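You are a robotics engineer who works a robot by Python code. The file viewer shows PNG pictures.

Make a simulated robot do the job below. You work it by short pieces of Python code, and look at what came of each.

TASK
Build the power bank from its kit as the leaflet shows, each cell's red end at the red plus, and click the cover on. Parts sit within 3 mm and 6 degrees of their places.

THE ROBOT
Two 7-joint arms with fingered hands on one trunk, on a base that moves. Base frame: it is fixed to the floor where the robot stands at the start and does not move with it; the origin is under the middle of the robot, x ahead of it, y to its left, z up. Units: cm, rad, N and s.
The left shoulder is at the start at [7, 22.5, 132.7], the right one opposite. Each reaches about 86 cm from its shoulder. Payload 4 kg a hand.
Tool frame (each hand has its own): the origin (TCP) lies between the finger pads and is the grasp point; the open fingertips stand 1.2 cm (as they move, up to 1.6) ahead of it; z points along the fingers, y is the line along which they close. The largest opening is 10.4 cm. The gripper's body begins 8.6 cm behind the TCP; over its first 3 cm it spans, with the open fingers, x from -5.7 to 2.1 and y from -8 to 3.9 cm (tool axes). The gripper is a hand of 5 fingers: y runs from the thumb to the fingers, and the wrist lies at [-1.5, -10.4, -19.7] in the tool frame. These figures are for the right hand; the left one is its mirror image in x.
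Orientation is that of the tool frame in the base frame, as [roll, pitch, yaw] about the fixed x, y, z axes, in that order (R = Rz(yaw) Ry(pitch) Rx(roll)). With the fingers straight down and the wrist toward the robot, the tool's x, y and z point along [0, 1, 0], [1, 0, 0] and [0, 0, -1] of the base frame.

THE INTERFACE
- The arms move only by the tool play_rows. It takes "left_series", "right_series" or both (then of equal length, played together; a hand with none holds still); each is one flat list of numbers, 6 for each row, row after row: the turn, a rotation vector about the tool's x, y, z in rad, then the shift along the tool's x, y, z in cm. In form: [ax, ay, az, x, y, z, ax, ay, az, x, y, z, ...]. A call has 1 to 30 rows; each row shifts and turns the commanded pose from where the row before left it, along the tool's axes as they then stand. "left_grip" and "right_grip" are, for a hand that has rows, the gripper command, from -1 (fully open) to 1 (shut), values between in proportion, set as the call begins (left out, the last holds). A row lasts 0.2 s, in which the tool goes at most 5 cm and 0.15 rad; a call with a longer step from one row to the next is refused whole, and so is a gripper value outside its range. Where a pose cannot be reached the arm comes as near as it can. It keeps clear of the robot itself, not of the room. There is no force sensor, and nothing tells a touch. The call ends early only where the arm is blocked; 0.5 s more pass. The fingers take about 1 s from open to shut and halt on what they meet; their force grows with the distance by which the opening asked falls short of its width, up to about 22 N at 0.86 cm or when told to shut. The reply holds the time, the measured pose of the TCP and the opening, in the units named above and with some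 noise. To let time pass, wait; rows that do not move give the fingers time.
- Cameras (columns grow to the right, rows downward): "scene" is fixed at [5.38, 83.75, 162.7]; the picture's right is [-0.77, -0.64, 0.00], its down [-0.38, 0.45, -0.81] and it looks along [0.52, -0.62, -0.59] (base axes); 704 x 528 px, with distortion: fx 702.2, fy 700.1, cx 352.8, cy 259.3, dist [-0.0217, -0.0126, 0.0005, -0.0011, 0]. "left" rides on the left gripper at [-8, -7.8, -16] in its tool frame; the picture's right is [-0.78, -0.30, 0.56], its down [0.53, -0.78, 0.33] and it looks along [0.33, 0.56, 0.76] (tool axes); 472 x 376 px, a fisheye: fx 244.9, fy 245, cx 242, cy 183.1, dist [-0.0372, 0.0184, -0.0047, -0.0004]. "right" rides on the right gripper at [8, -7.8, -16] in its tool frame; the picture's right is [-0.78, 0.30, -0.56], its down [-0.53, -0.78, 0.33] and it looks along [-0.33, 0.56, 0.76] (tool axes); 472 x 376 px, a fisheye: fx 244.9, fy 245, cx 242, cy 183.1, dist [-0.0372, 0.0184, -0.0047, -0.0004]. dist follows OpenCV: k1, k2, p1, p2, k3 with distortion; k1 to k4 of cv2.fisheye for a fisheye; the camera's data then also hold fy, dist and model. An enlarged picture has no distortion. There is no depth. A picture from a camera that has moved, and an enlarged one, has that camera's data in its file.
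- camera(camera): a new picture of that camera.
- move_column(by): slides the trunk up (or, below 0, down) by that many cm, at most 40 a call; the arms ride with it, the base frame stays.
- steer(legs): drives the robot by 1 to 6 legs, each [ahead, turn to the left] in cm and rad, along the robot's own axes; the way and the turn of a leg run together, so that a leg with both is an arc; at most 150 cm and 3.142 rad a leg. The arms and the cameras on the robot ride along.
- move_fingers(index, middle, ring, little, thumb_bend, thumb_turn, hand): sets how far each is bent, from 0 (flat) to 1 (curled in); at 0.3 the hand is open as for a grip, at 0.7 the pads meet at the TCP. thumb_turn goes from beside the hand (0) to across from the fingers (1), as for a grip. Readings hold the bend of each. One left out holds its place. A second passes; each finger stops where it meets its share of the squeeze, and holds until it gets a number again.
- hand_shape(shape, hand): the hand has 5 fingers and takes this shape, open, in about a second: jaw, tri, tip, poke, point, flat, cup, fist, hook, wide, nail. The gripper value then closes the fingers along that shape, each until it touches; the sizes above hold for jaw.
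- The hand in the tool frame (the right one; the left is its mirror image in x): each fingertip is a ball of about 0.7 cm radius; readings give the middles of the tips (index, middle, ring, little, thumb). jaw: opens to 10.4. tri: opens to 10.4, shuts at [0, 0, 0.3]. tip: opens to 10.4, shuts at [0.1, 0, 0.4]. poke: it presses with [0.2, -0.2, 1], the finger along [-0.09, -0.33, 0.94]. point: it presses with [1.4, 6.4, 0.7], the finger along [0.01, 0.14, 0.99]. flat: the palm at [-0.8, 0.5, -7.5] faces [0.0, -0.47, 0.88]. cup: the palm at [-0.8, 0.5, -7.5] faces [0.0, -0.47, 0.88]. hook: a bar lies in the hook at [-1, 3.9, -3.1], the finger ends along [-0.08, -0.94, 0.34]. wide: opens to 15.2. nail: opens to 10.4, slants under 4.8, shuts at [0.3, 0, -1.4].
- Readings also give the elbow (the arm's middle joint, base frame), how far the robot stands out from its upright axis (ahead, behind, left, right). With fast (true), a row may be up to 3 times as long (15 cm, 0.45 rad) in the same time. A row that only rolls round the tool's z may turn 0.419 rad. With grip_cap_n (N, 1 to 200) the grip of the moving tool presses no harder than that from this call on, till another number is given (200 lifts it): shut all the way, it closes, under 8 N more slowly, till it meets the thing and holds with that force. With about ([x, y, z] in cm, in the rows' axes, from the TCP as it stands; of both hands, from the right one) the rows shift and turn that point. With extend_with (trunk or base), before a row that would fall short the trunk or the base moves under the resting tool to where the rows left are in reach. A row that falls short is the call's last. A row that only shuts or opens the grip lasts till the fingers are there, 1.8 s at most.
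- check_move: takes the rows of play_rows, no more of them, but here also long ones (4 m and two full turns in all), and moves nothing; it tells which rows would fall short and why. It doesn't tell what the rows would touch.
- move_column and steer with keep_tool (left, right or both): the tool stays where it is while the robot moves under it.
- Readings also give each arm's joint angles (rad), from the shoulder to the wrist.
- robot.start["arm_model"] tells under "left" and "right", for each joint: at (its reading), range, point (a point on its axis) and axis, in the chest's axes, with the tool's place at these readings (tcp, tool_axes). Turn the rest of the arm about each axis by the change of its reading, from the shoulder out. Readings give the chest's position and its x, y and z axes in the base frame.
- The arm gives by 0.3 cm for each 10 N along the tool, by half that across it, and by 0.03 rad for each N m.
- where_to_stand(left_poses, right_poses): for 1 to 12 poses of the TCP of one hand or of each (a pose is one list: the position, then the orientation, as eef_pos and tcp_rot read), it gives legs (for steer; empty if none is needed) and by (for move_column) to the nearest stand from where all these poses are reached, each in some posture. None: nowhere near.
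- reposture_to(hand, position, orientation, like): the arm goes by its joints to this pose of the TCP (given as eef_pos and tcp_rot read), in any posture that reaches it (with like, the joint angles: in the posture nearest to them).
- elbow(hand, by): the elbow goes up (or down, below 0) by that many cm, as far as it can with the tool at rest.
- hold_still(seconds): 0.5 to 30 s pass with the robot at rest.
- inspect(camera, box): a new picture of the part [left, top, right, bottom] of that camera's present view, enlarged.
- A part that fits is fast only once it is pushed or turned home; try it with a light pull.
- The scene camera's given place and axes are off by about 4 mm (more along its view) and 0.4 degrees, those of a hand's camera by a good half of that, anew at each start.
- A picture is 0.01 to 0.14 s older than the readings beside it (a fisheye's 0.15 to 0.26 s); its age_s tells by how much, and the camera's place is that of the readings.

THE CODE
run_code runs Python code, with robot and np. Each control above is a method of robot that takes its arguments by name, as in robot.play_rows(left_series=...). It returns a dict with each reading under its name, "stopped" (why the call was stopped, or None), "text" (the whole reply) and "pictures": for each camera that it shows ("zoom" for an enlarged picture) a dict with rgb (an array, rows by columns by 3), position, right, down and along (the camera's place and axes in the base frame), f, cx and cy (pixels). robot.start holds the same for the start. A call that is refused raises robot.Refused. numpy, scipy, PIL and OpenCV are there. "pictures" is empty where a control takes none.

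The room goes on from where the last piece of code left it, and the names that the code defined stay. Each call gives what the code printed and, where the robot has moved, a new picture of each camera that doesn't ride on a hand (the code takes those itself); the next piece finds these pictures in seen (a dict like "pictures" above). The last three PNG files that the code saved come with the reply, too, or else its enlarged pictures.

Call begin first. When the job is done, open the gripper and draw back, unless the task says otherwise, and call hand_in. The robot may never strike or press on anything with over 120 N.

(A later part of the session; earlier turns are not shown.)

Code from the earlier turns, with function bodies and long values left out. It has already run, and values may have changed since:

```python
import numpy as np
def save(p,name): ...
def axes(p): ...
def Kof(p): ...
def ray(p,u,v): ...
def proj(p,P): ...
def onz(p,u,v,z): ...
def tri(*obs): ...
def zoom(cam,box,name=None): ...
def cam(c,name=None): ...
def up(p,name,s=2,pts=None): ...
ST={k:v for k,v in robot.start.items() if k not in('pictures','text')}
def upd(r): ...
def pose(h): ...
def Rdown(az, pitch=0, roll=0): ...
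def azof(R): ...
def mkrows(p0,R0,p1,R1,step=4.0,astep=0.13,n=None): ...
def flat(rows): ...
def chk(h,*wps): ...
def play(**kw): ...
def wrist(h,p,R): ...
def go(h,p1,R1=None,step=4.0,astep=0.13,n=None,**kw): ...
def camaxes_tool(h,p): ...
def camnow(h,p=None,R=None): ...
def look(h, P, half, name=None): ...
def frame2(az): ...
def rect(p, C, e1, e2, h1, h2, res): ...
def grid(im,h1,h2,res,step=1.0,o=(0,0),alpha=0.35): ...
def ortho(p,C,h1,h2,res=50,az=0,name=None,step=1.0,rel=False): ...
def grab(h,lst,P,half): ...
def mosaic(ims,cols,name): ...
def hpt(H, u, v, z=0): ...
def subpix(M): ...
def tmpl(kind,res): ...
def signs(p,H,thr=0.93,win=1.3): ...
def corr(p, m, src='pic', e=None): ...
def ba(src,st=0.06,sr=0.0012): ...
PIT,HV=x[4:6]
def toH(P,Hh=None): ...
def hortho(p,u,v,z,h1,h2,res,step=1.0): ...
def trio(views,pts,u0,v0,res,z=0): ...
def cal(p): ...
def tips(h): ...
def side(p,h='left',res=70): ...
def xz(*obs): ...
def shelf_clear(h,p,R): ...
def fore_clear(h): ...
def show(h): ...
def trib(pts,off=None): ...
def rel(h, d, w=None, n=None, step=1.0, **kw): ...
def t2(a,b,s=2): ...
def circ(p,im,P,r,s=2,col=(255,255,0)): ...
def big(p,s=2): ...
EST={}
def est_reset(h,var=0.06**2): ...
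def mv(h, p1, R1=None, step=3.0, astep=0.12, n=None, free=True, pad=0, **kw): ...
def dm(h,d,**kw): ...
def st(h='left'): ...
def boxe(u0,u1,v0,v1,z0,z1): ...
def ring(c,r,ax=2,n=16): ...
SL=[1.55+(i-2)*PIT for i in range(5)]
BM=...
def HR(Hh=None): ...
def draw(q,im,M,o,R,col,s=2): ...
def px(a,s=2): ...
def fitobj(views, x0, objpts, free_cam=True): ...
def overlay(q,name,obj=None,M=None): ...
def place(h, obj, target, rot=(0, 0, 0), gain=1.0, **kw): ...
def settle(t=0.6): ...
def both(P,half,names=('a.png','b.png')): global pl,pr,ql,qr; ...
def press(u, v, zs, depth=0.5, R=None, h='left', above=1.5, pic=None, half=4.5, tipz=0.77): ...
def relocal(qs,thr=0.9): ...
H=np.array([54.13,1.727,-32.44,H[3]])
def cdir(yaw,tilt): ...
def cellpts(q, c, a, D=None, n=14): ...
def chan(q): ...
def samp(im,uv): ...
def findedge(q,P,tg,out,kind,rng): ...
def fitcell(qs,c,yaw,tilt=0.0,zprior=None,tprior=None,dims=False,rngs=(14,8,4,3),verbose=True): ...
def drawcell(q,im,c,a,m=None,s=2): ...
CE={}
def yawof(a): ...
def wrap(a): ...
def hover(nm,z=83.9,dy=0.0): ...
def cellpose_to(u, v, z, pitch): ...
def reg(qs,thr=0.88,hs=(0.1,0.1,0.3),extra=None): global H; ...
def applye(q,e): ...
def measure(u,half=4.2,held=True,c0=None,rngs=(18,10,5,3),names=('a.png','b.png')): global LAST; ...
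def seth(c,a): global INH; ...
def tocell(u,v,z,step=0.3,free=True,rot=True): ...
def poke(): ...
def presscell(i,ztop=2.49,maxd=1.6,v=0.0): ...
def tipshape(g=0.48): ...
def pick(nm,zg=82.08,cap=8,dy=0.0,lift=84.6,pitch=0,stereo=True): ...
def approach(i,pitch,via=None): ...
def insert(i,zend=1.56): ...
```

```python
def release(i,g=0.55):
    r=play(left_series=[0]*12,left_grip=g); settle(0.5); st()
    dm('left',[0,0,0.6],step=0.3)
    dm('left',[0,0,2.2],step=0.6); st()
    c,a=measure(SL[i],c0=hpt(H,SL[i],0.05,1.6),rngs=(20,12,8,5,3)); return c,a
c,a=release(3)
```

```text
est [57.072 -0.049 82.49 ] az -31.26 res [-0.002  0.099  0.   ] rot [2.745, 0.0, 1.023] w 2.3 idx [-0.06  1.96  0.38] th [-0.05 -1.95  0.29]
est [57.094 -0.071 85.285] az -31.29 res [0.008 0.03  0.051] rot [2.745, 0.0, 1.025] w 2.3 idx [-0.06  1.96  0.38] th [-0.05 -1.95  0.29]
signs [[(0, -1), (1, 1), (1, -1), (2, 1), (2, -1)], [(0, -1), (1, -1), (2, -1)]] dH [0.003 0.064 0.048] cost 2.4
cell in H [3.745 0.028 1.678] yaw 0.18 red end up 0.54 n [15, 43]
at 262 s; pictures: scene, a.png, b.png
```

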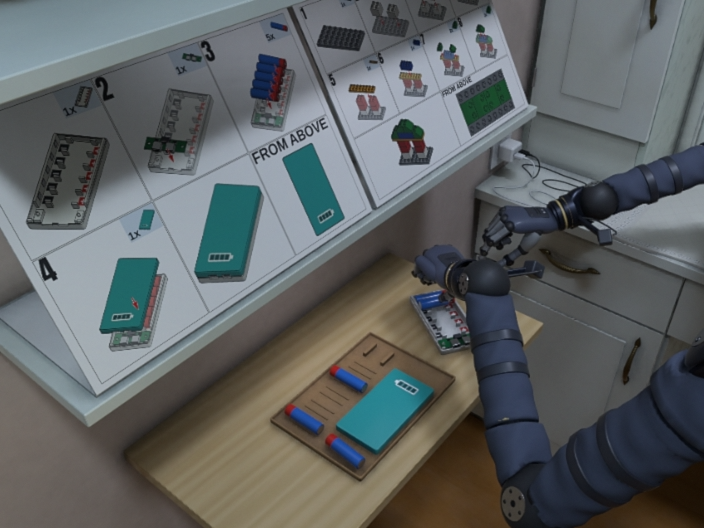

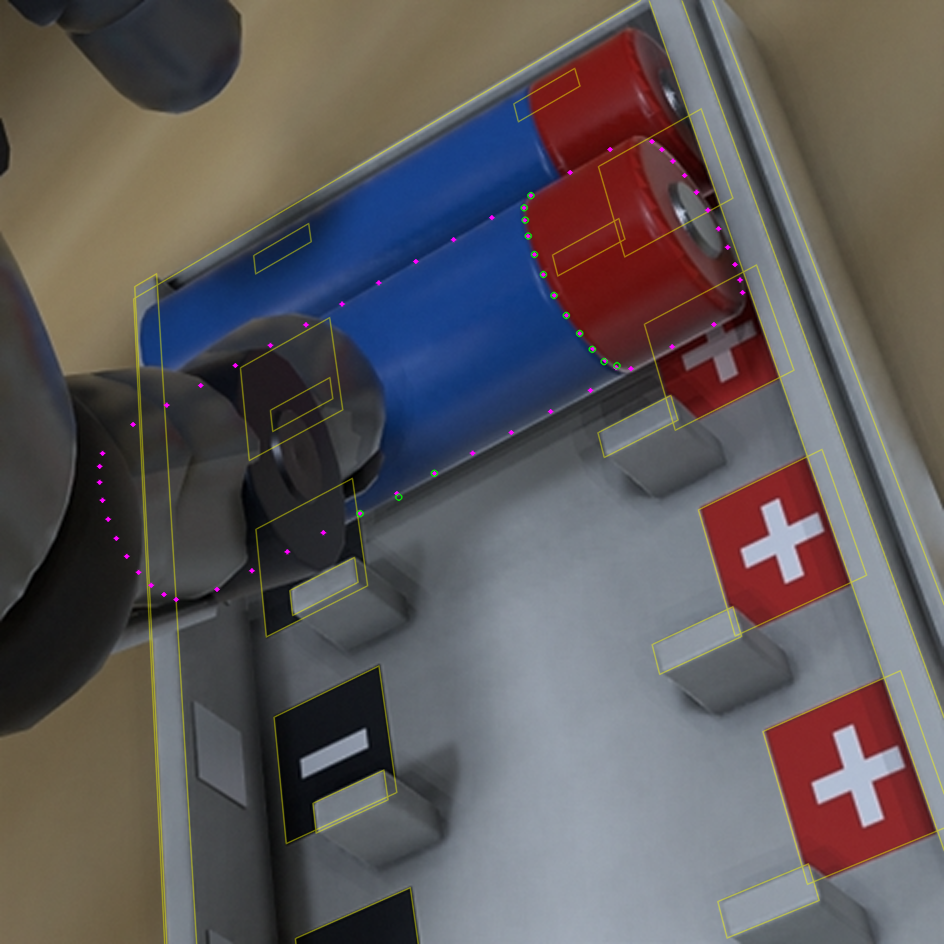

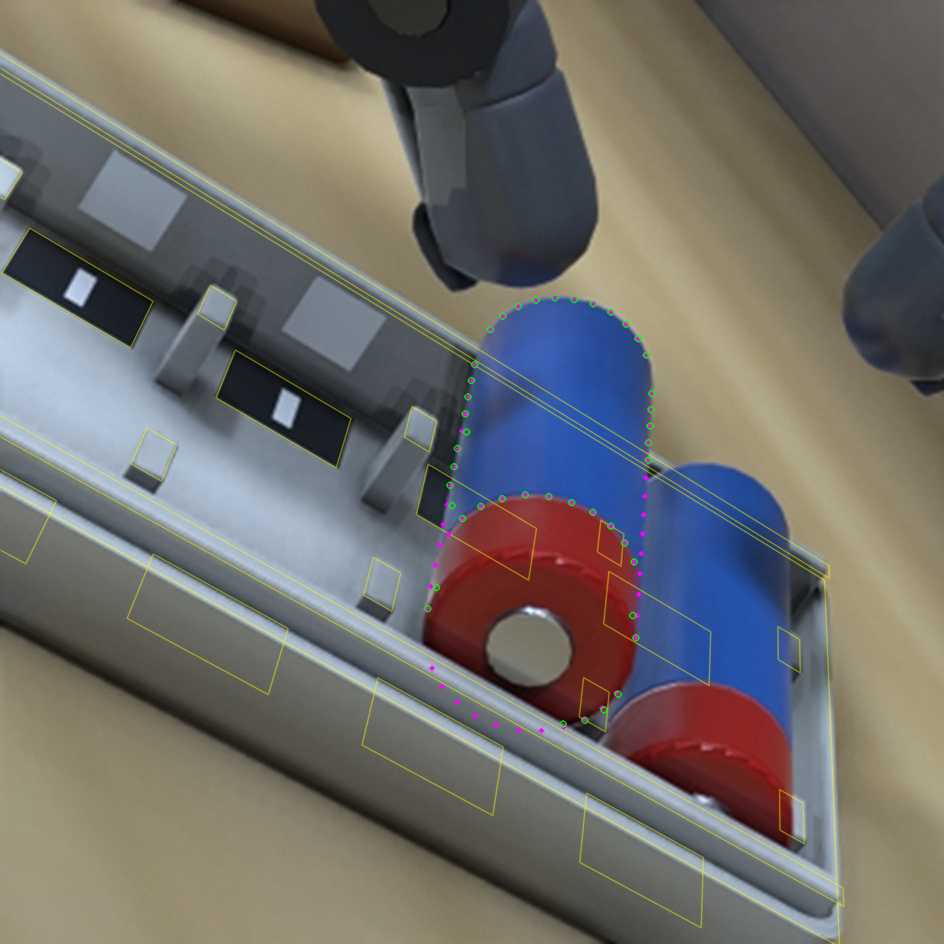

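```python
def presscell(i,ztop=2.55,maxd=1.7,v=0.05):
    R=Rdown(H[2],-15); f=np.array(ST['left_fingertips'][0]); off=R@f+np.array([0,0,-0.72])
    C=hpt(H,SL[i]-0.06,v,ztop)-off
    mv('left',C+[0,0,1.0],R,step=1.5,pad=1); mv('left',C+[0,0,0.3],R,step=0.4,pad=1)
    for d in np.arange(0.3,maxd+0.01,0.2):
        r=mv('left',C-[0,0,d],R,step=0.2,free=False,pad=1)
        z=toH(tips('left')[0])
        print('  d %.2f'%d,'res',toH(pose('left')[0])-toH(C-[0,0,d]),'tip',z-[0,0,0.72])
        if r.get('stopped'): break
        if z[2]-0.72<1.72 and d>=ztop-1.8+0.6: break
    settle(0.5)
    mv('left',C+[0,0,1.4],R,step=0.5,pad=1)
poke(); presscell(3)
c,a=measure(SL[3],c0=hpt(H,SL[3],0.05,0.95),rngs=(16,10,5,3))
```

```text
est [57.094 -0.071 85.285] az -31.29 res [0.008 0.03  0.051] rot [2.745, 0.0, 1.023] w 0.02 idx [-0.19  0.14  0.35] th [-0.52 -0.33 -4.12]
  d 0.30 res [ 0.041 -0.017  0.085] tip [3.745 0.032 2.336]
  d 0.50 res [-0.067 -0.014  0.235] tip [3.638 0.034 2.287]
  d 0.70 res [-0.122 -0.001  0.365] tip [3.584 0.046 2.218]
  d 0.90 res [-0.11   0.018 -0.035] tip [ 3.31  -0.053  1.706]
  d 1.10 res [-0.155  0.013  0.155] tip [3.608 0.013 1.622]
  d 1.30 res [-0.037  0.146  0.295] tip [3.269 0.075 1.563]
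  d 1.50 res [-0.13  -0.007  0.465] tip [ 3.258 -0.037  1.575]
signs [[(0, 1), (0, -1), (1, 1), (1, -1)], [(0, -1), (1, -1)]] dH [-0.207 -0.072  0.167] cost 3.3
cell in H [3.746 0.054 0.883] yaw 0.17 red end up 0.02 n [26, 31]
at 283 s; pictures: scene, a.png, b.png
```

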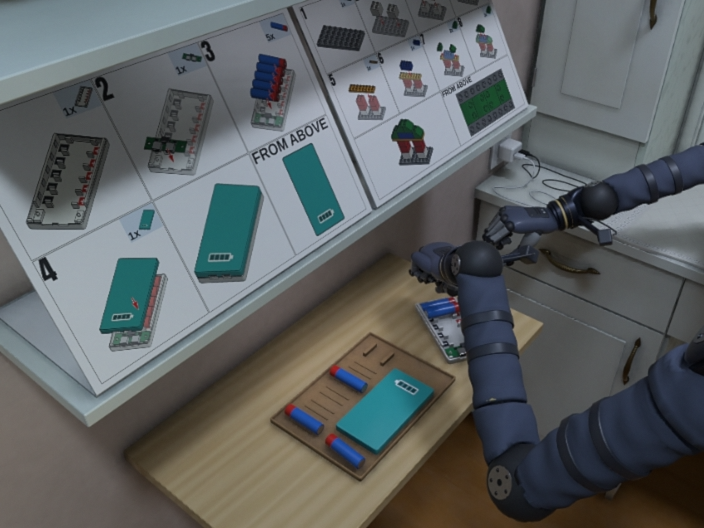

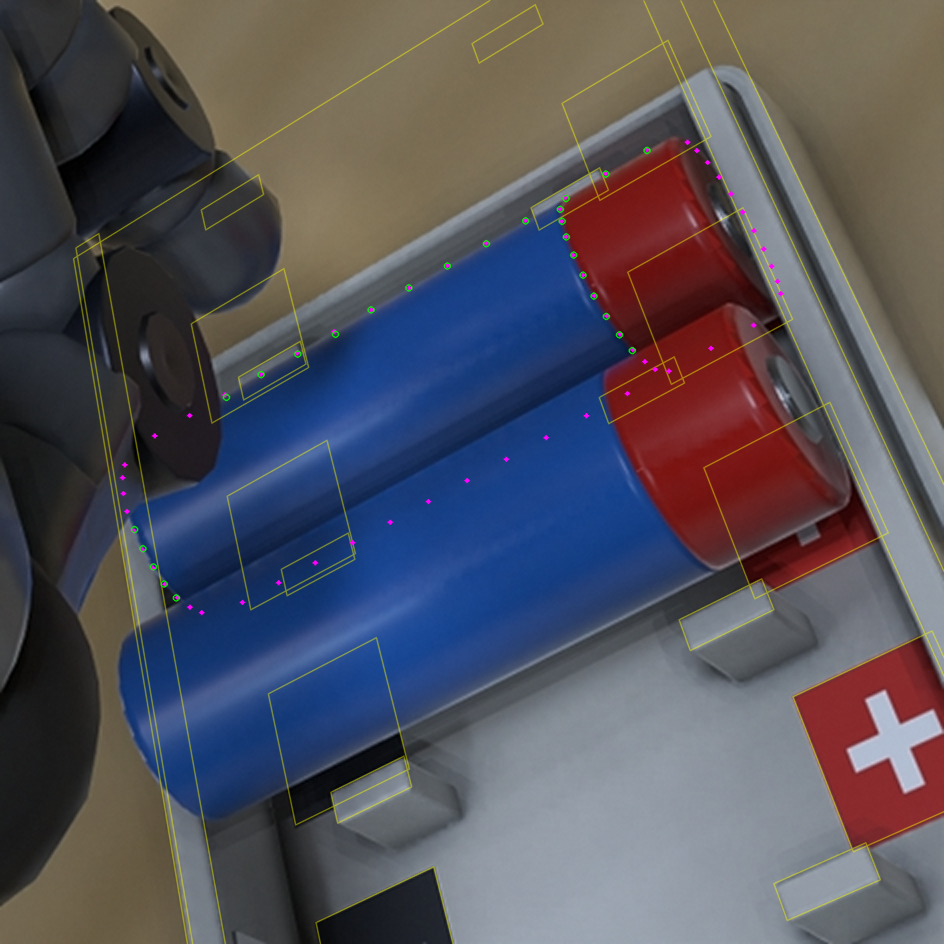

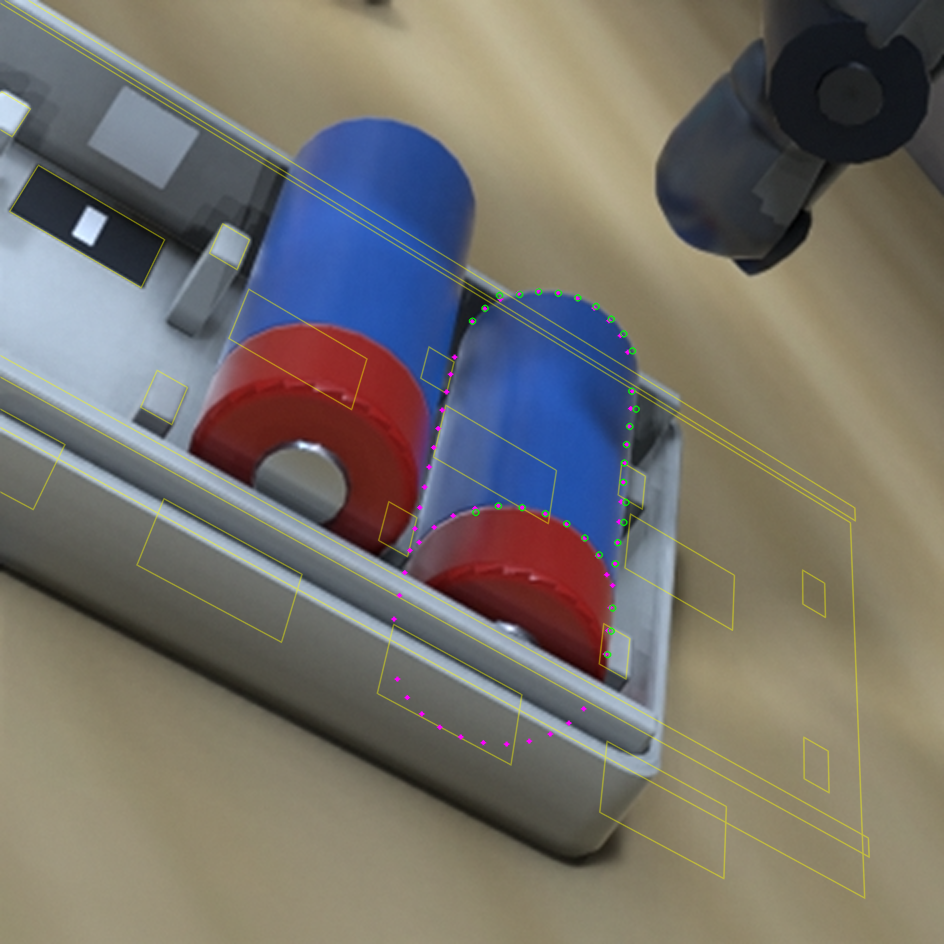

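```python
e1,e2=frame2(H[2]); H[:2]-=PIT*e1[:2]
mv('left',hpt(H,0,5.5,5.0),Rdown(H[2]),step=2); settle()
qs=[cal(look('left',hpt(H,0,0,0),8)),cal(look('right',hpt(H,0,0,0),8))]
es=reg(qs,hs=(0.5,0.5,2)); print(H)
qs=[applye(q,e) for q,e in zip(qs,es)]
overlay(qs[0],'a.png',np.array([-5.79,0,.63,0,0,0]),BM); overlay(qs[1],'b.png',np.array([-5.79,0,.63,0,0,0]),BM)
c,a,M=fitcell(qs,hpt(H,SL[3],0.05,1.55),H[2]-90,rngs=(8,5,3)); print(toH(c))
```

```text
signs [[(0, 1), (0, -1), (1, 1), (1, -1), (2, 1), (2, -1)], [(0, -1), (1, -1), (2, -1)]] dH [-0.079 -0.013 -0.026] cost 1.9
[ 51.978   2.931 -32.011  80.243]
cell [55.182  0.982 81.722] yaw -120.72 tilt -0.46 [] n [45, 42] med px 0.26
[3.75  0.046 1.479]
at 290 s; pictures: scene, a.png, b.png
```

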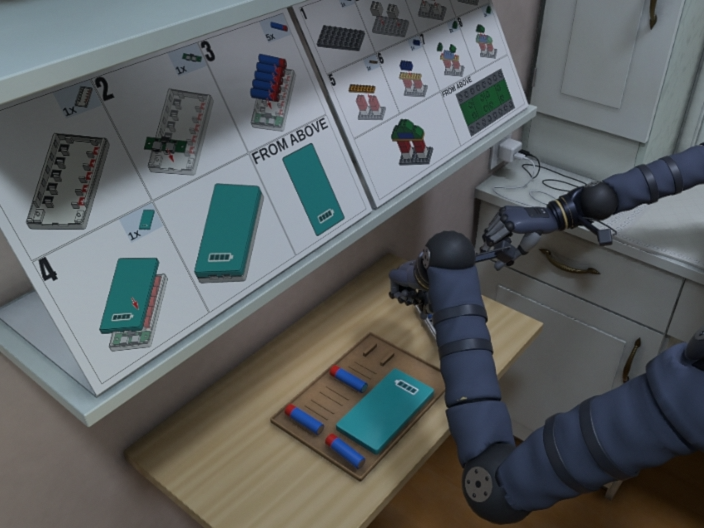

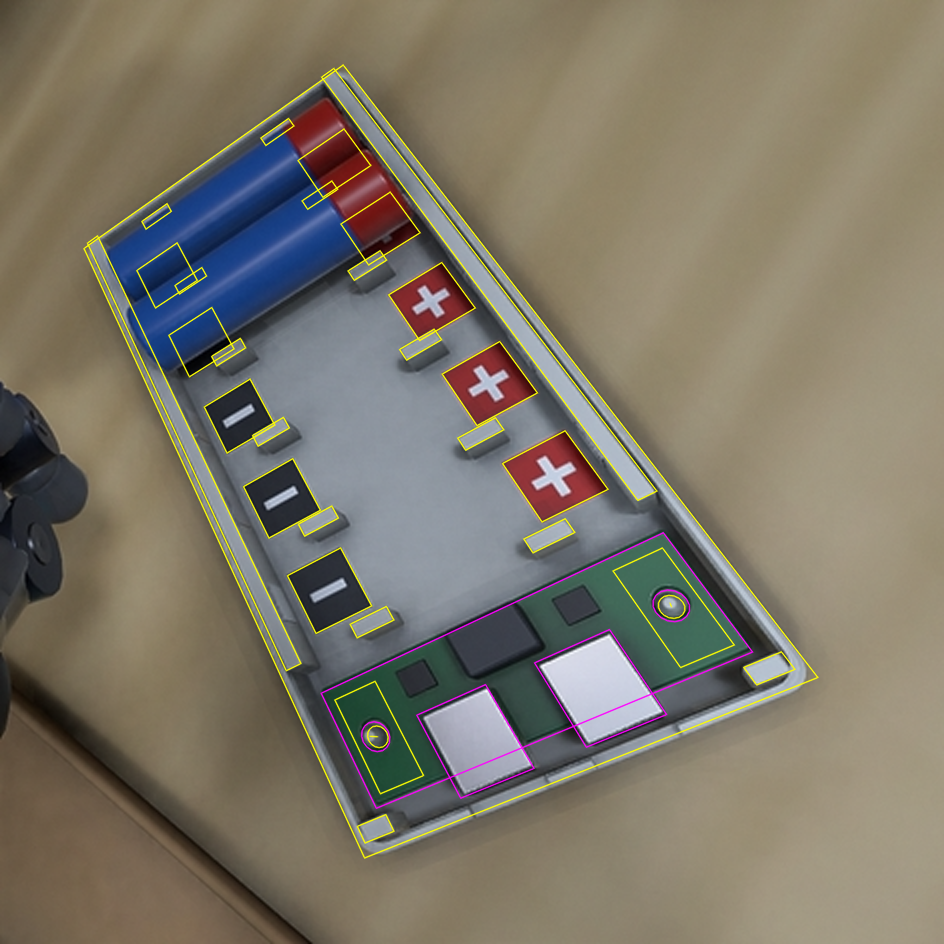

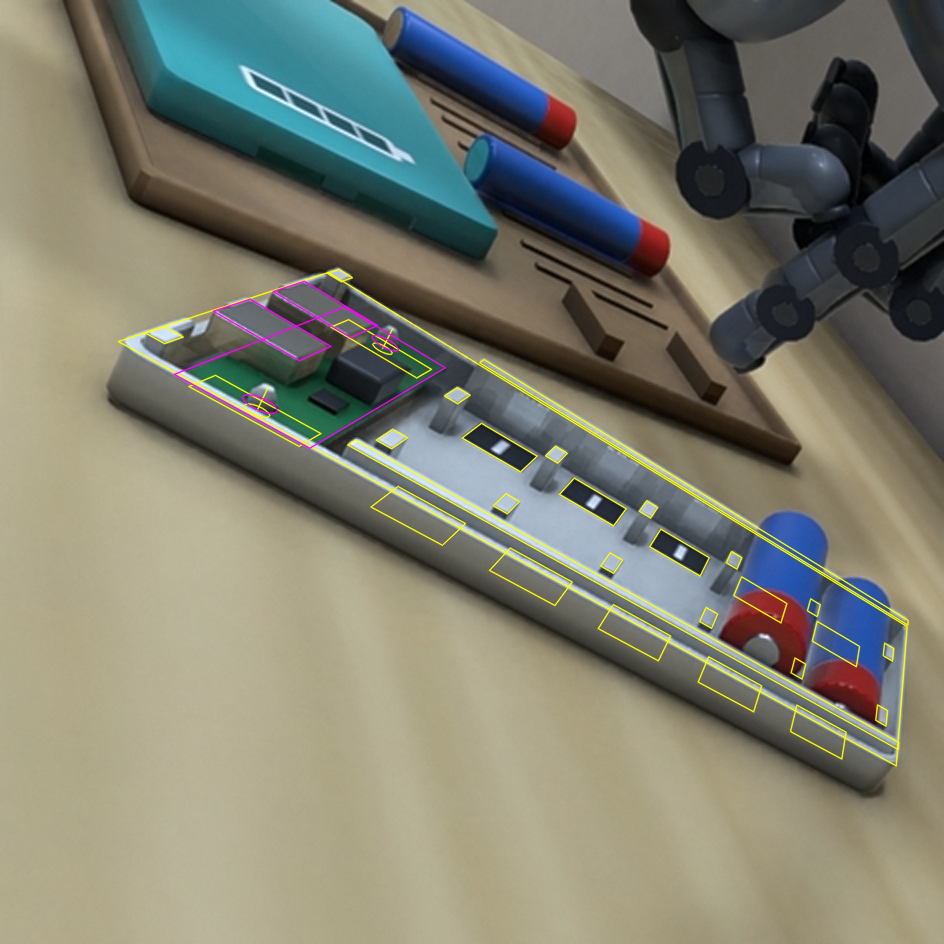

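```python
upd(robot.hand_shape(shape='tip',hand='left')); play(left_series=[0]*12,left_grip=1,grip_cap_n=200); settle(); st()
R=Rdown(H[2])
mv('left',hpt(H,SL[3],0.05,4.6),R,step=1.5,pad=1)
mv('left',hpt(H,SL[3]+0.05,0.05,3.7),R,step=0.4,pad=1); st()
both(hpt(H,SL[3],-0.5,2.2),3.6)
print(toH(tips('left')[0]),toH(tips('left')[4]))
```

```text
est [55.029  7.779 85.215] az -32.12 res [ 0.09   0.261 -0.043] rot [-3.141, -0.001, 1.01] w 4.16 idx [0.02 3.68 0.5 ] th [-0.09 -0.65  0.05]
est [55.231  0.963 83.992] az -32.07 res [-0.018  0.028  0.127] rot [-3.139, -0.001, 1.01] w 0.0 idx [-0.21  0.55  0.33] th [ 0.11 -0.23  0.13]
[ 4.338 -0.155  3.496] [3.559 0.166 3.697]
at 306 s; pictures: scene, a.png, b.png
```

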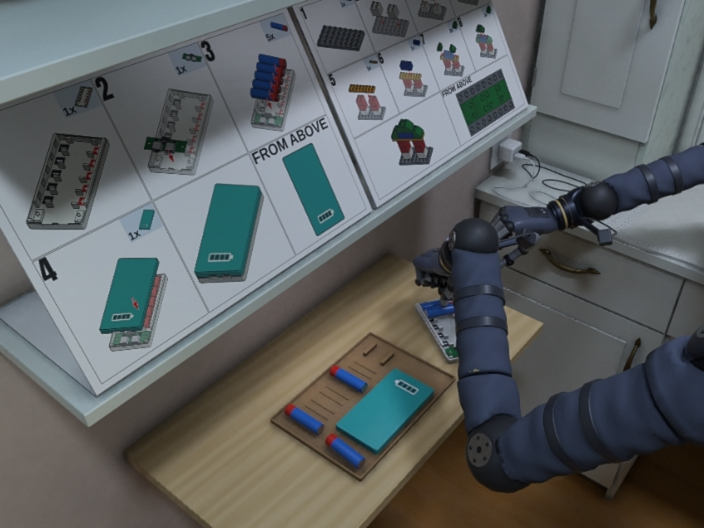

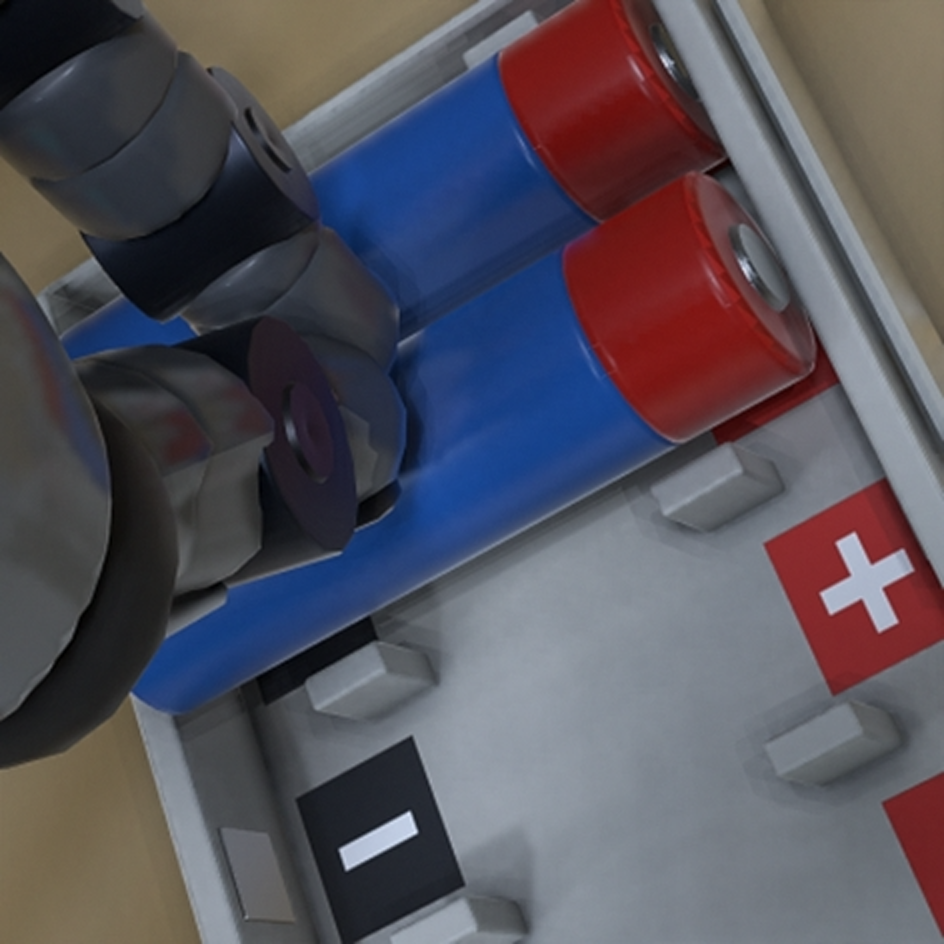

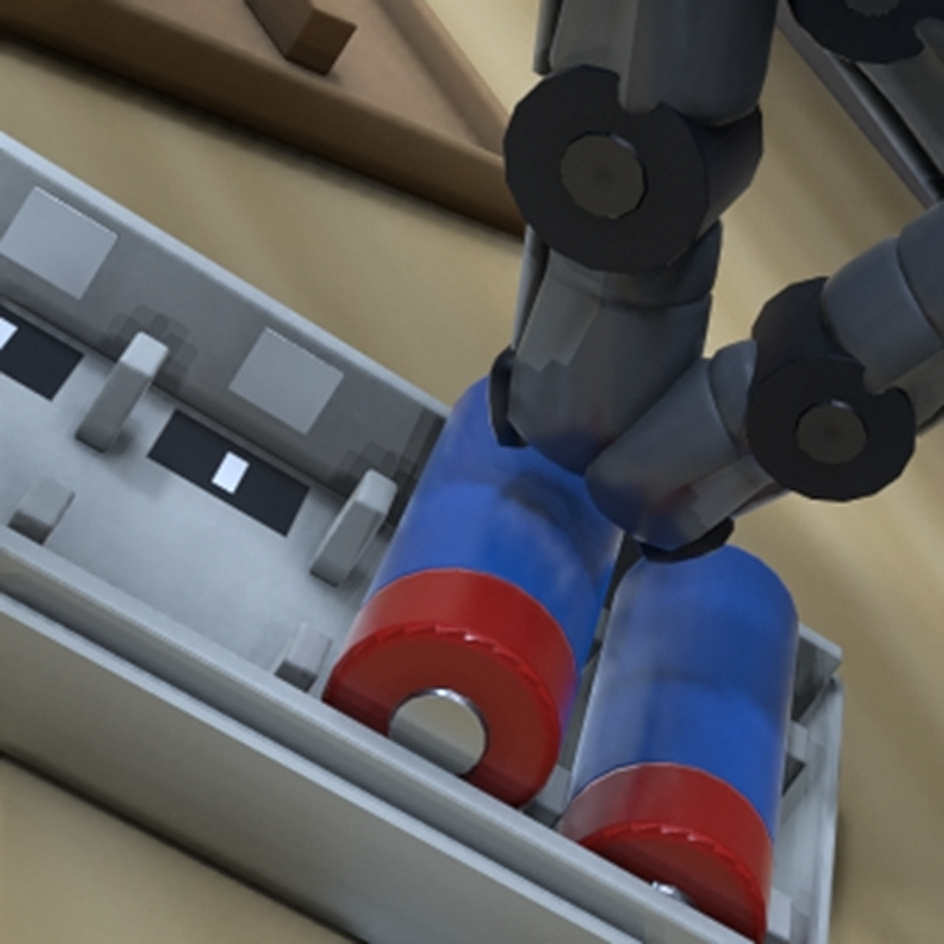

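```python
def vshape():
    play(left_series=[0]*12,left_grip=0.96,grip_cap_n=200); settle(0.8); st()
def vpress(i,zc=1.65,maxres=0.95):
    R=Rdown(H[2]); f=np.array(ST['left_fingertips']); mid=(f[0]+f[4])/2
    def tgt(z): return hpt(H,SL[i],0.05,z+1.45)-R@mid
    mv('left',tgt(zc+0.9),R,step=1.0,pad=2); mv('left',tgt(zc+0.3),R,step=0.3,pad=1)
    for z in np.arange(zc-0.2,-0.35,-0.2):
        r=mv('left',tgt(z),R,step=0.2,free=False,pad=1)
        T=tips('left'); res=toH(pose('left')[0])-toH(tgt(z)); a,b=toH(T[0]),toH(T[4])
        print('  z %.2f'%z,'res',res,'idx',a,'th',b)
        if r.get('stopped') or res[2]>maxres: break
        if (a[2]+b[2])/2<2.25 and res[2]>0.55: break
    settle(0.5); up(look('right',hpt(H,SL[i],-1.5,1.5),3.5),'c.png')
    mv('left',tgt(zc+1.5),R,step=0.5,pad=1)
vshape(); vpress(3,1.48)
c,a=measure(SL[3],c0=hpt(H,SL[3],0.05,0.95),rngs=(16,10,5,3))
```

```text
est [55.231  0.963 83.992] az -32.07 res [-0.018  0.028  0.127] rot [-3.141, -0.001, 1.01] w 0.16 idx [-0.15  0.86  0.38] th [-0.01 -0.89  0.25]
  z 1.28 res [-0.12  -0.037  0.092] idx [ 4.521 -0.055  2.761] th [2.77  0.08  2.883]
  z 1.08 res [0.052 0.047 0.162] idx [4.784 0.071 2.482] th [2.882 0.192 2.771]
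  z 0.88 res [0.076 0.027 0.352] idx [4.46  0.111 2.603] th [3.058 0.082 2.808]
  z 0.68 res [ 0.183 -0.013  0.592] idx [ 4.467 -0.121  2.723] th [3.165 0.045 2.846]
  z 0.48 res [0.109 0.012 0.422] idx [ 4.364 -0.057  2.202] th [3.09  0.069 2.478]
  z 0.28 res [ 0.106 -0.096  0.432] idx [ 4.479 -0.222  2.242] th [ 3.087 -0.041  2.289]
  z 0.08 res [0.136 0.064 0.592] idx [4.29  0.006 2.061] th [2.996 0.27  2.255]
signs [[(0, 1), (0, -1), (1, 1), (1, -1), (2, 1), (2, -1)], [(0, -1), (1, -1), (2, -1)]] dH [-0.19  -0.004 -0.033] cost 1.5
cell in H [3.755 0.052 0.889] yaw 0.70 red end up -0.09 n [35, 41]
at 324 s; pictures: scene, c.png, a.png, b.png
```

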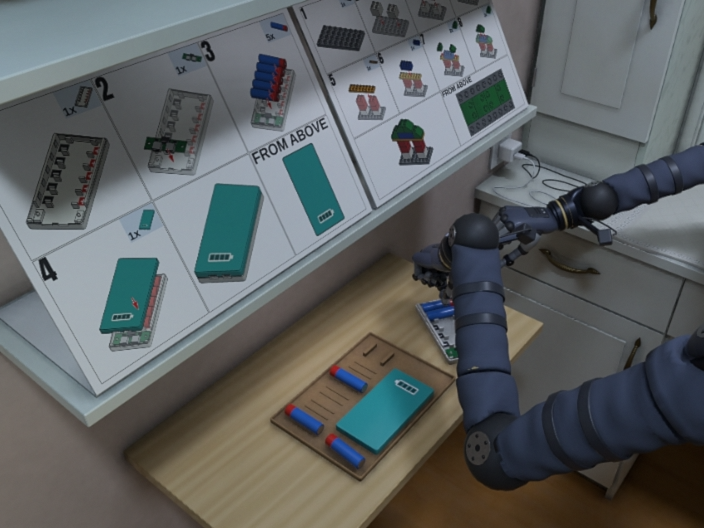

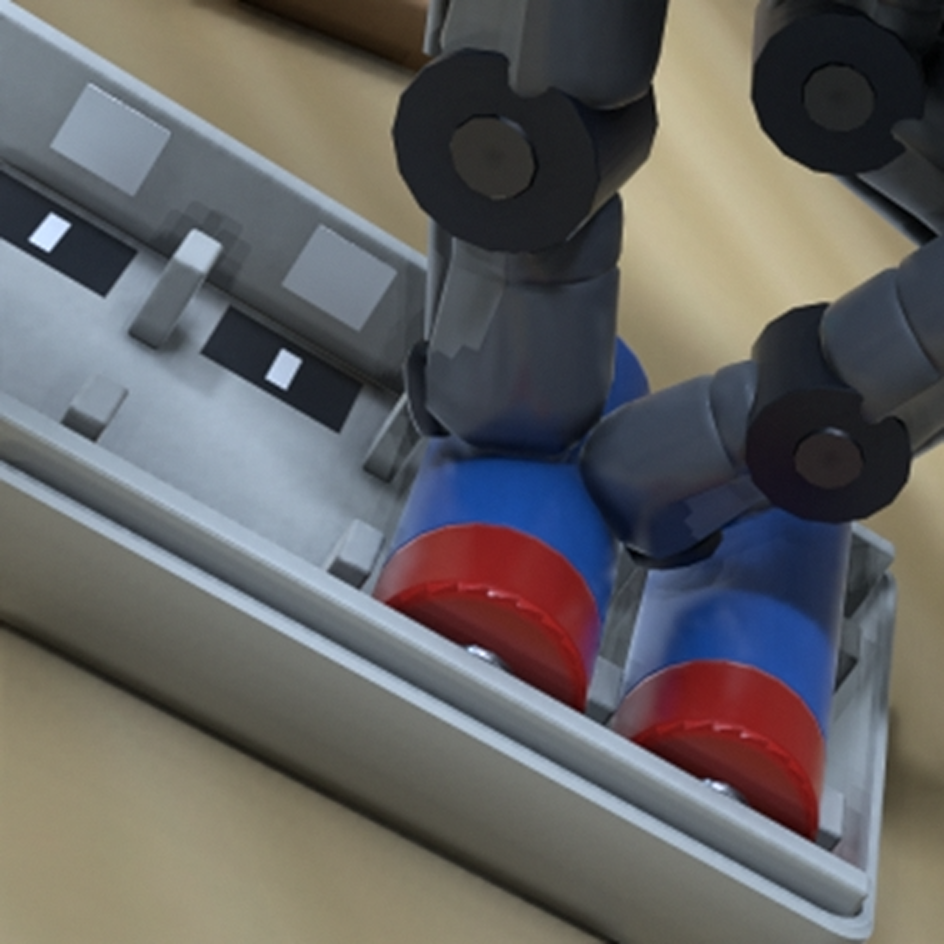

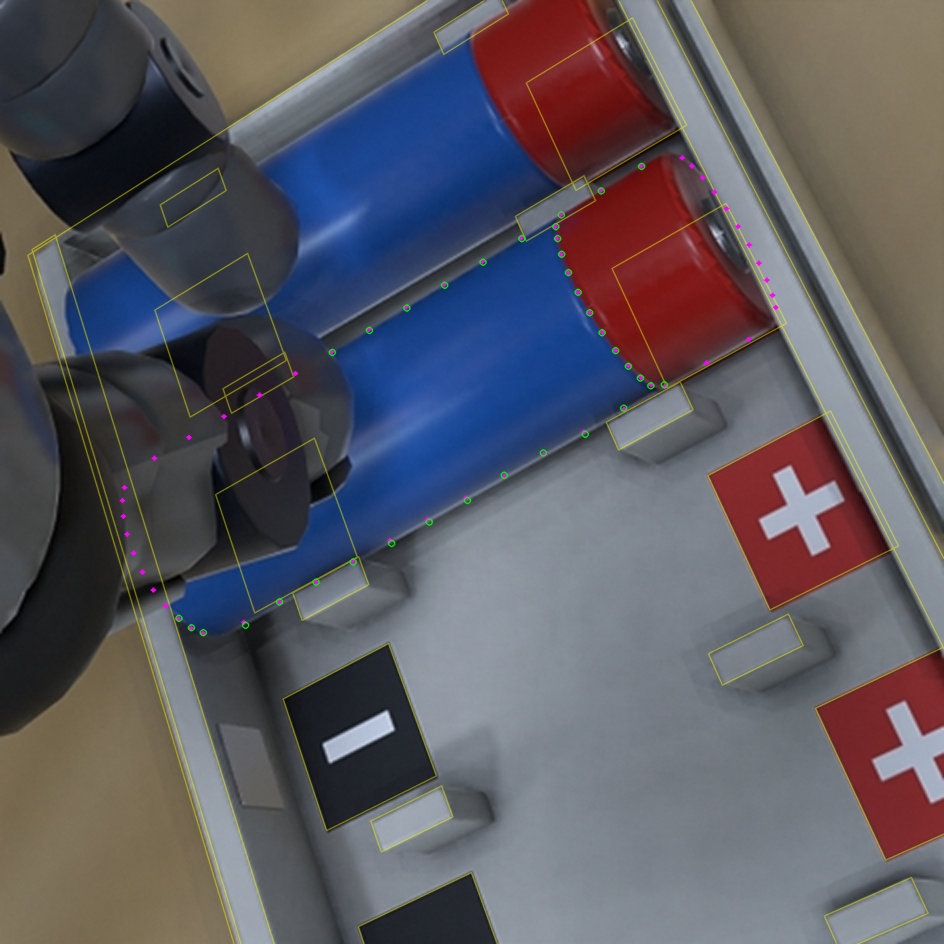

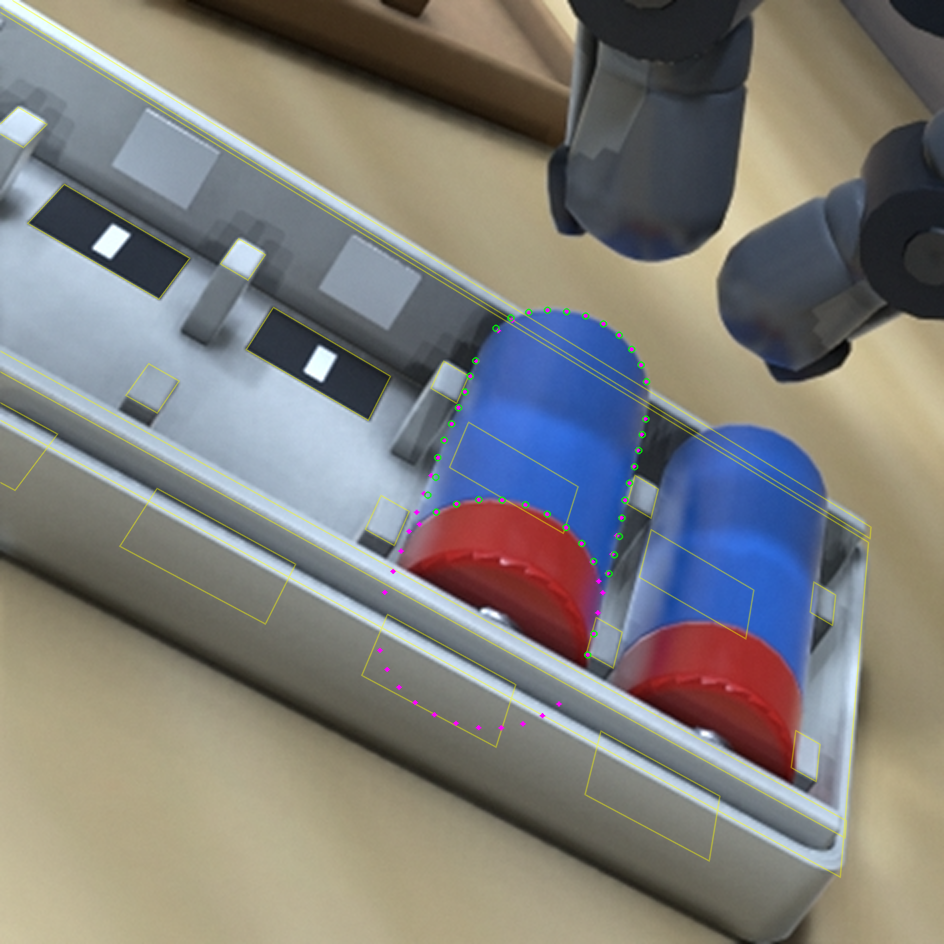

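```python
mv('left',EST['left']['p']+[0,0,1.2],step=1); play(left_series=[0]*6,left_grip=0.5)
for P,az in(([54,14,85],0),([55,22,84.8],45),([57,24,84.4],75)):
    r=mv('left',P,Rdown(az),step=3); show('left')
    if r.get('stopped') or fore_clear('left')<1: break
else:
    CE['C3']=(np.array([57.43,24.31,81.3]),cdir(np.radians(1.8),0)); q=hover('C3')
```

```text
left [54.06 13.87 84.84] az 0.24 z [ 0.002 -0.005 -1.   ] w 2.62 elbow [23.72, 34.2, 89.53] q [0.508, 0.386, -0.567, 1.969, 0.243, -1.634, 0.656] clr 6.1 8.4 t 326.8
left [54.97 22.   84.94] az 44.99 z [-0.005 -0.    -1.   ] w 2.68 elbow [24.43, 31.57, 89.05] q [0.534, 0.3, -0.489, 1.854, -0.11, -1.955, 1.107] clr 3.5 6.1 t 328.6
left [57.12 24.   84.53] az 74.84 z [ 0.004  0.006 -1.   ] w 2.68 elbow [26.53, 20.89, 89.05] q [0.572, -0.035, -0.213, 1.583, -0.632, -2.011, 1.189] clr 1.7 3.6 t 330.0
left [57.27 24.52 83.74] az 91.52 z [ 0.001 -0.002 -1.   ] w 2.68 elbow [28.04, 16.42, 90.73] q [0.635, -0.187, -0.035, 1.415, -0.869, -2.011, 1.333] clr 2.4 3.8 t 331.6
cell [57.235 24.294 81.301] yaw 1.49 tilt 0.07 [] n [35] med px 0.11
at 332 s; pictures: scene, a.png
```

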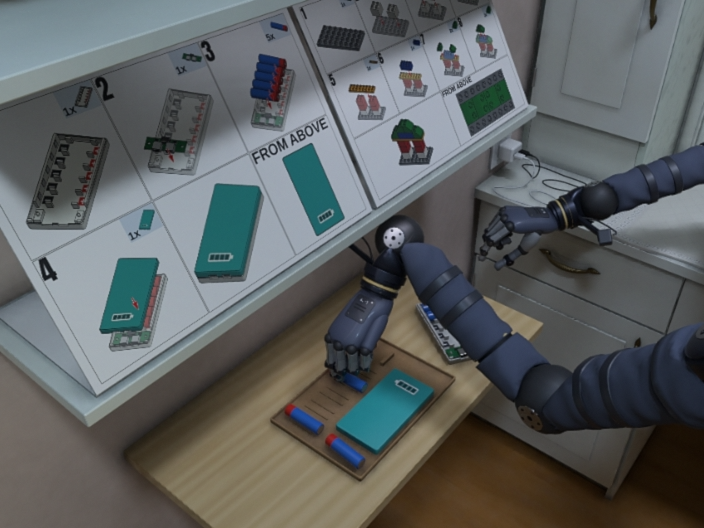

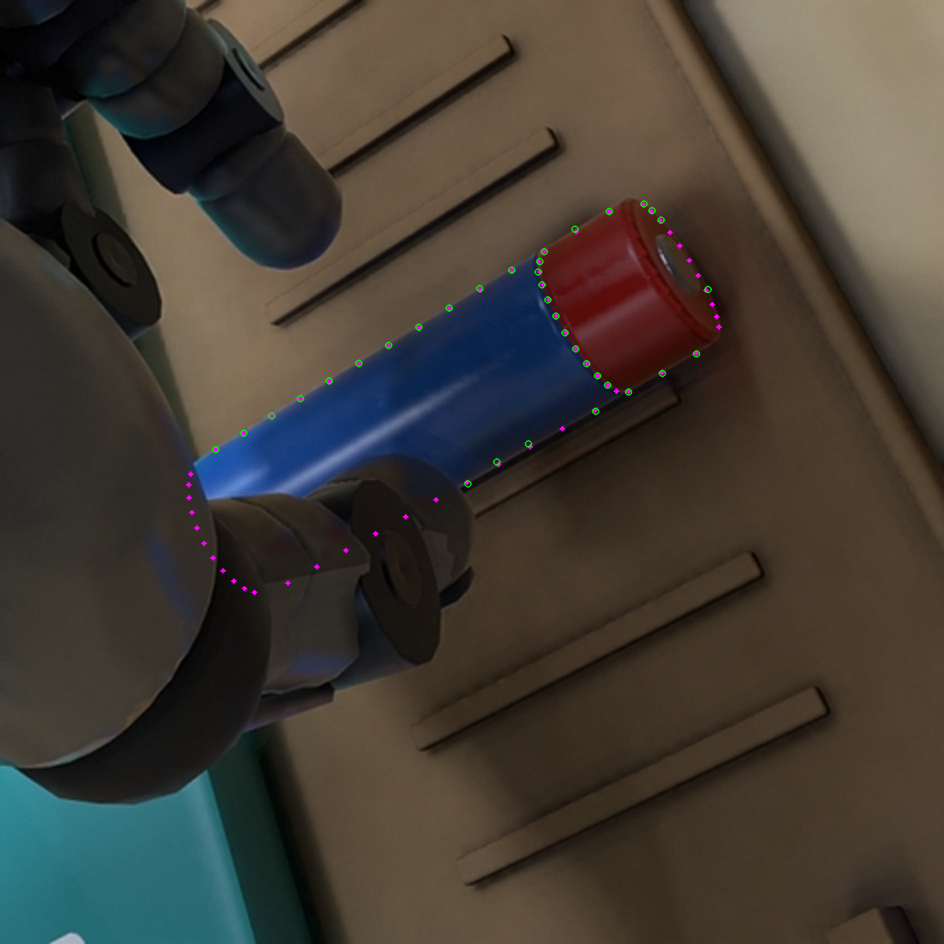

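```python
CE['C3']=(np.array([57.33,24.3,81.3]),cdir(np.radians(1.6),0))
pick('C3',zg=81.82,cap=7,lift=84.5); show('left')
```

```text
est [57.363 24.298 81.823] az 91.57 res [ 0.01  -0.011  0.01 ] rot [-3.14, -0.001, -3.115] w 2.68 idx [0.   1.94 0.38] th [-0.05 -2.02  0.34]
est [57.363 24.298 81.823] az 91.57 res [ 0.01  -0.011  0.01 ] rot [3.137, -0.005, -3.115] w 1.6 idx [-0.08  1.38  0.37] th [-0.05 -1.37  0.29]
est [57.37  24.308 84.505] az 91.53 res [0.04  0.029 0.02 ] rot [3.136, -0.005, -3.117] w 1.63 idx [-0.08  1.38  0.37] th [-0.12 -1.34  0.18]
cell [57.34  24.332 83.836] yaw 0.96 tilt -1.76 [] n [28, 32] med px 0.70
in hand (array([0.028, 0.023, 0.669]), array([-1.   , -0.01 ,  0.029]))
left [57.4  24.34 84.52] az 91.41 z [-0.005  0.005 -1.   ] w 1.63 elbow [27.93, 15.61, 91.3] q [0.648, -0.211, -0.014, 1.415, -0.911, -2.009, 1.306] clr 1.7 3.1 t 338.0
at 338 s; pictures: scene, a.png, b.png
```

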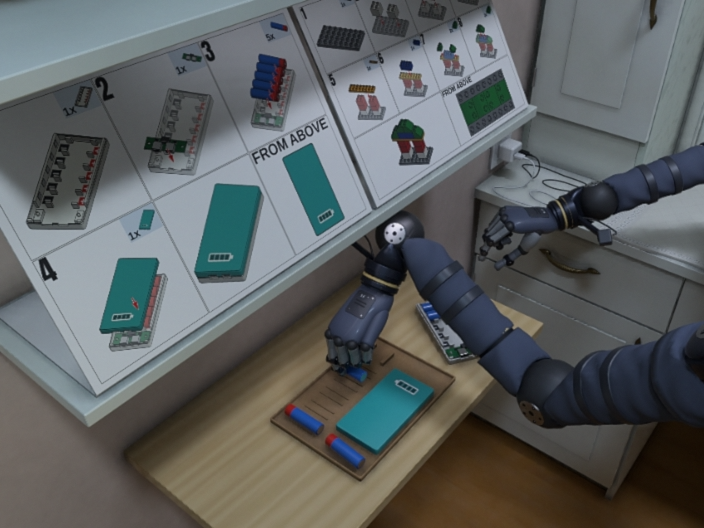

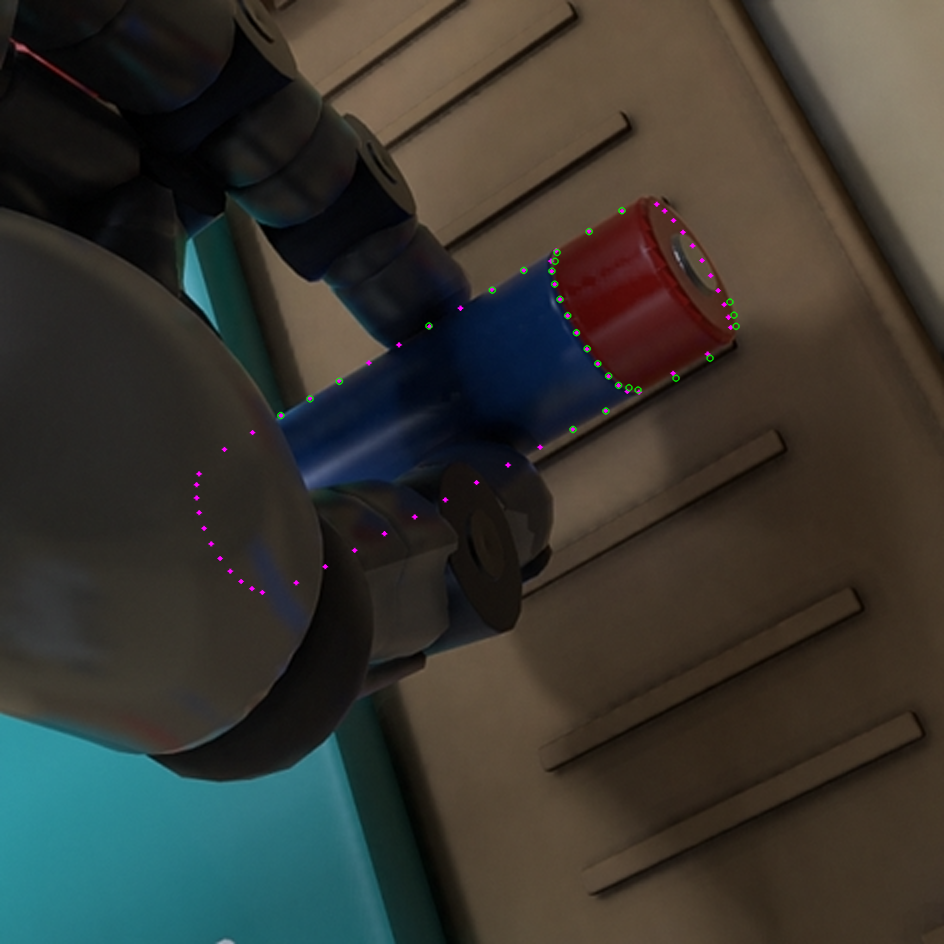

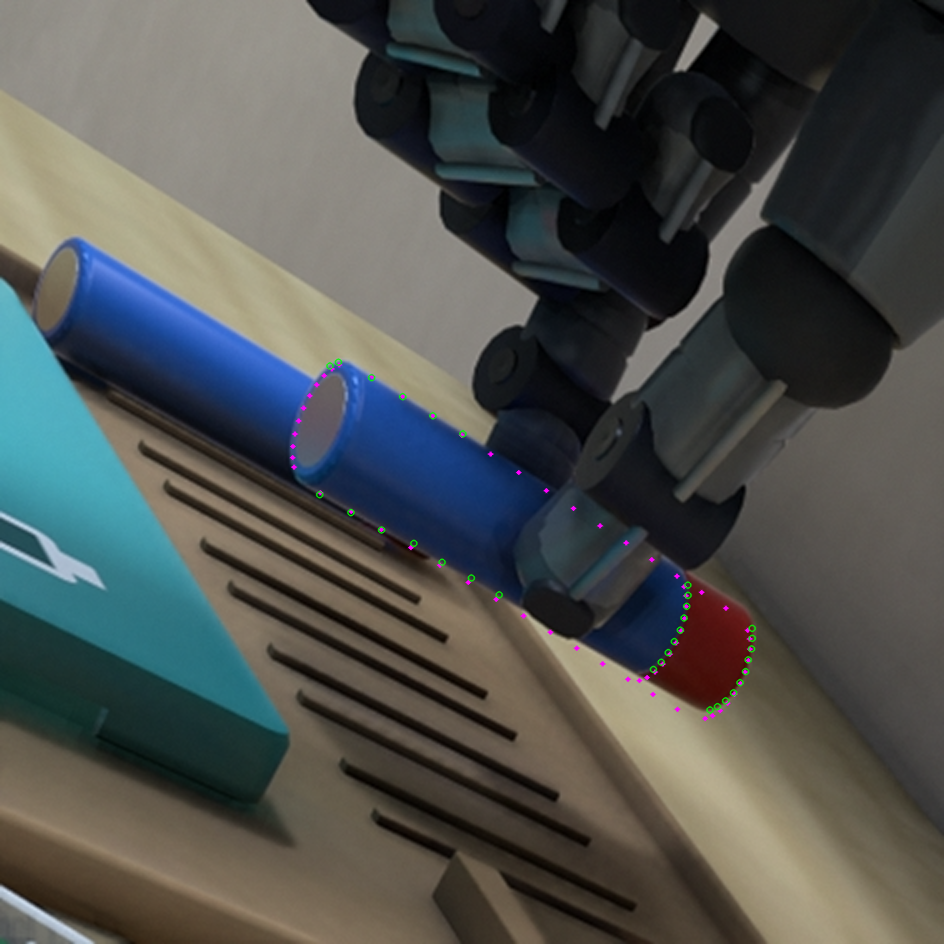

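```python
INH=(np.array([0.03,0.0,0.6]),np.array([-1,-0.012,0.0]))
c,a=approach(2,-23,via=[([55,19,84.9],Rdown(45)),([54,11,85.0],Rdown(0,-8))])
```

```text
left [52.9   2.13 84.58] az -31.34 z [ 0.334 -0.206 -0.92 ] w 1.5 elbow [19.22, 33.57, 87.22] q [0.36, 0.387, -0.688, 2.018, 0.248, -1.002, 0.347] clr 13.3 15.5 t 344.2
est [52.982  2.266 83.407] az -31.32 res [0.146 0.045 0.024] rot [2.738, 0.004, 1.022] w 1.57 idx [-0.11  1.2   0.43] th [-0.14 -1.55  0.31]
signs [[(0, -1), (1, -1)], [(0, -1), (1, -1)]] dH [-0.019  0.001 -0.014] cost 0.3
cell in H [ 1.608 -0.088  2.581] yaw 0.50 red end up 0.36 n [16, 37]
in hand (array([-0.171, -0.019,  0.625]), array([-1.   , -0.001, -0.003]))
at 346 s; pictures: scene, a.png, b.png
```

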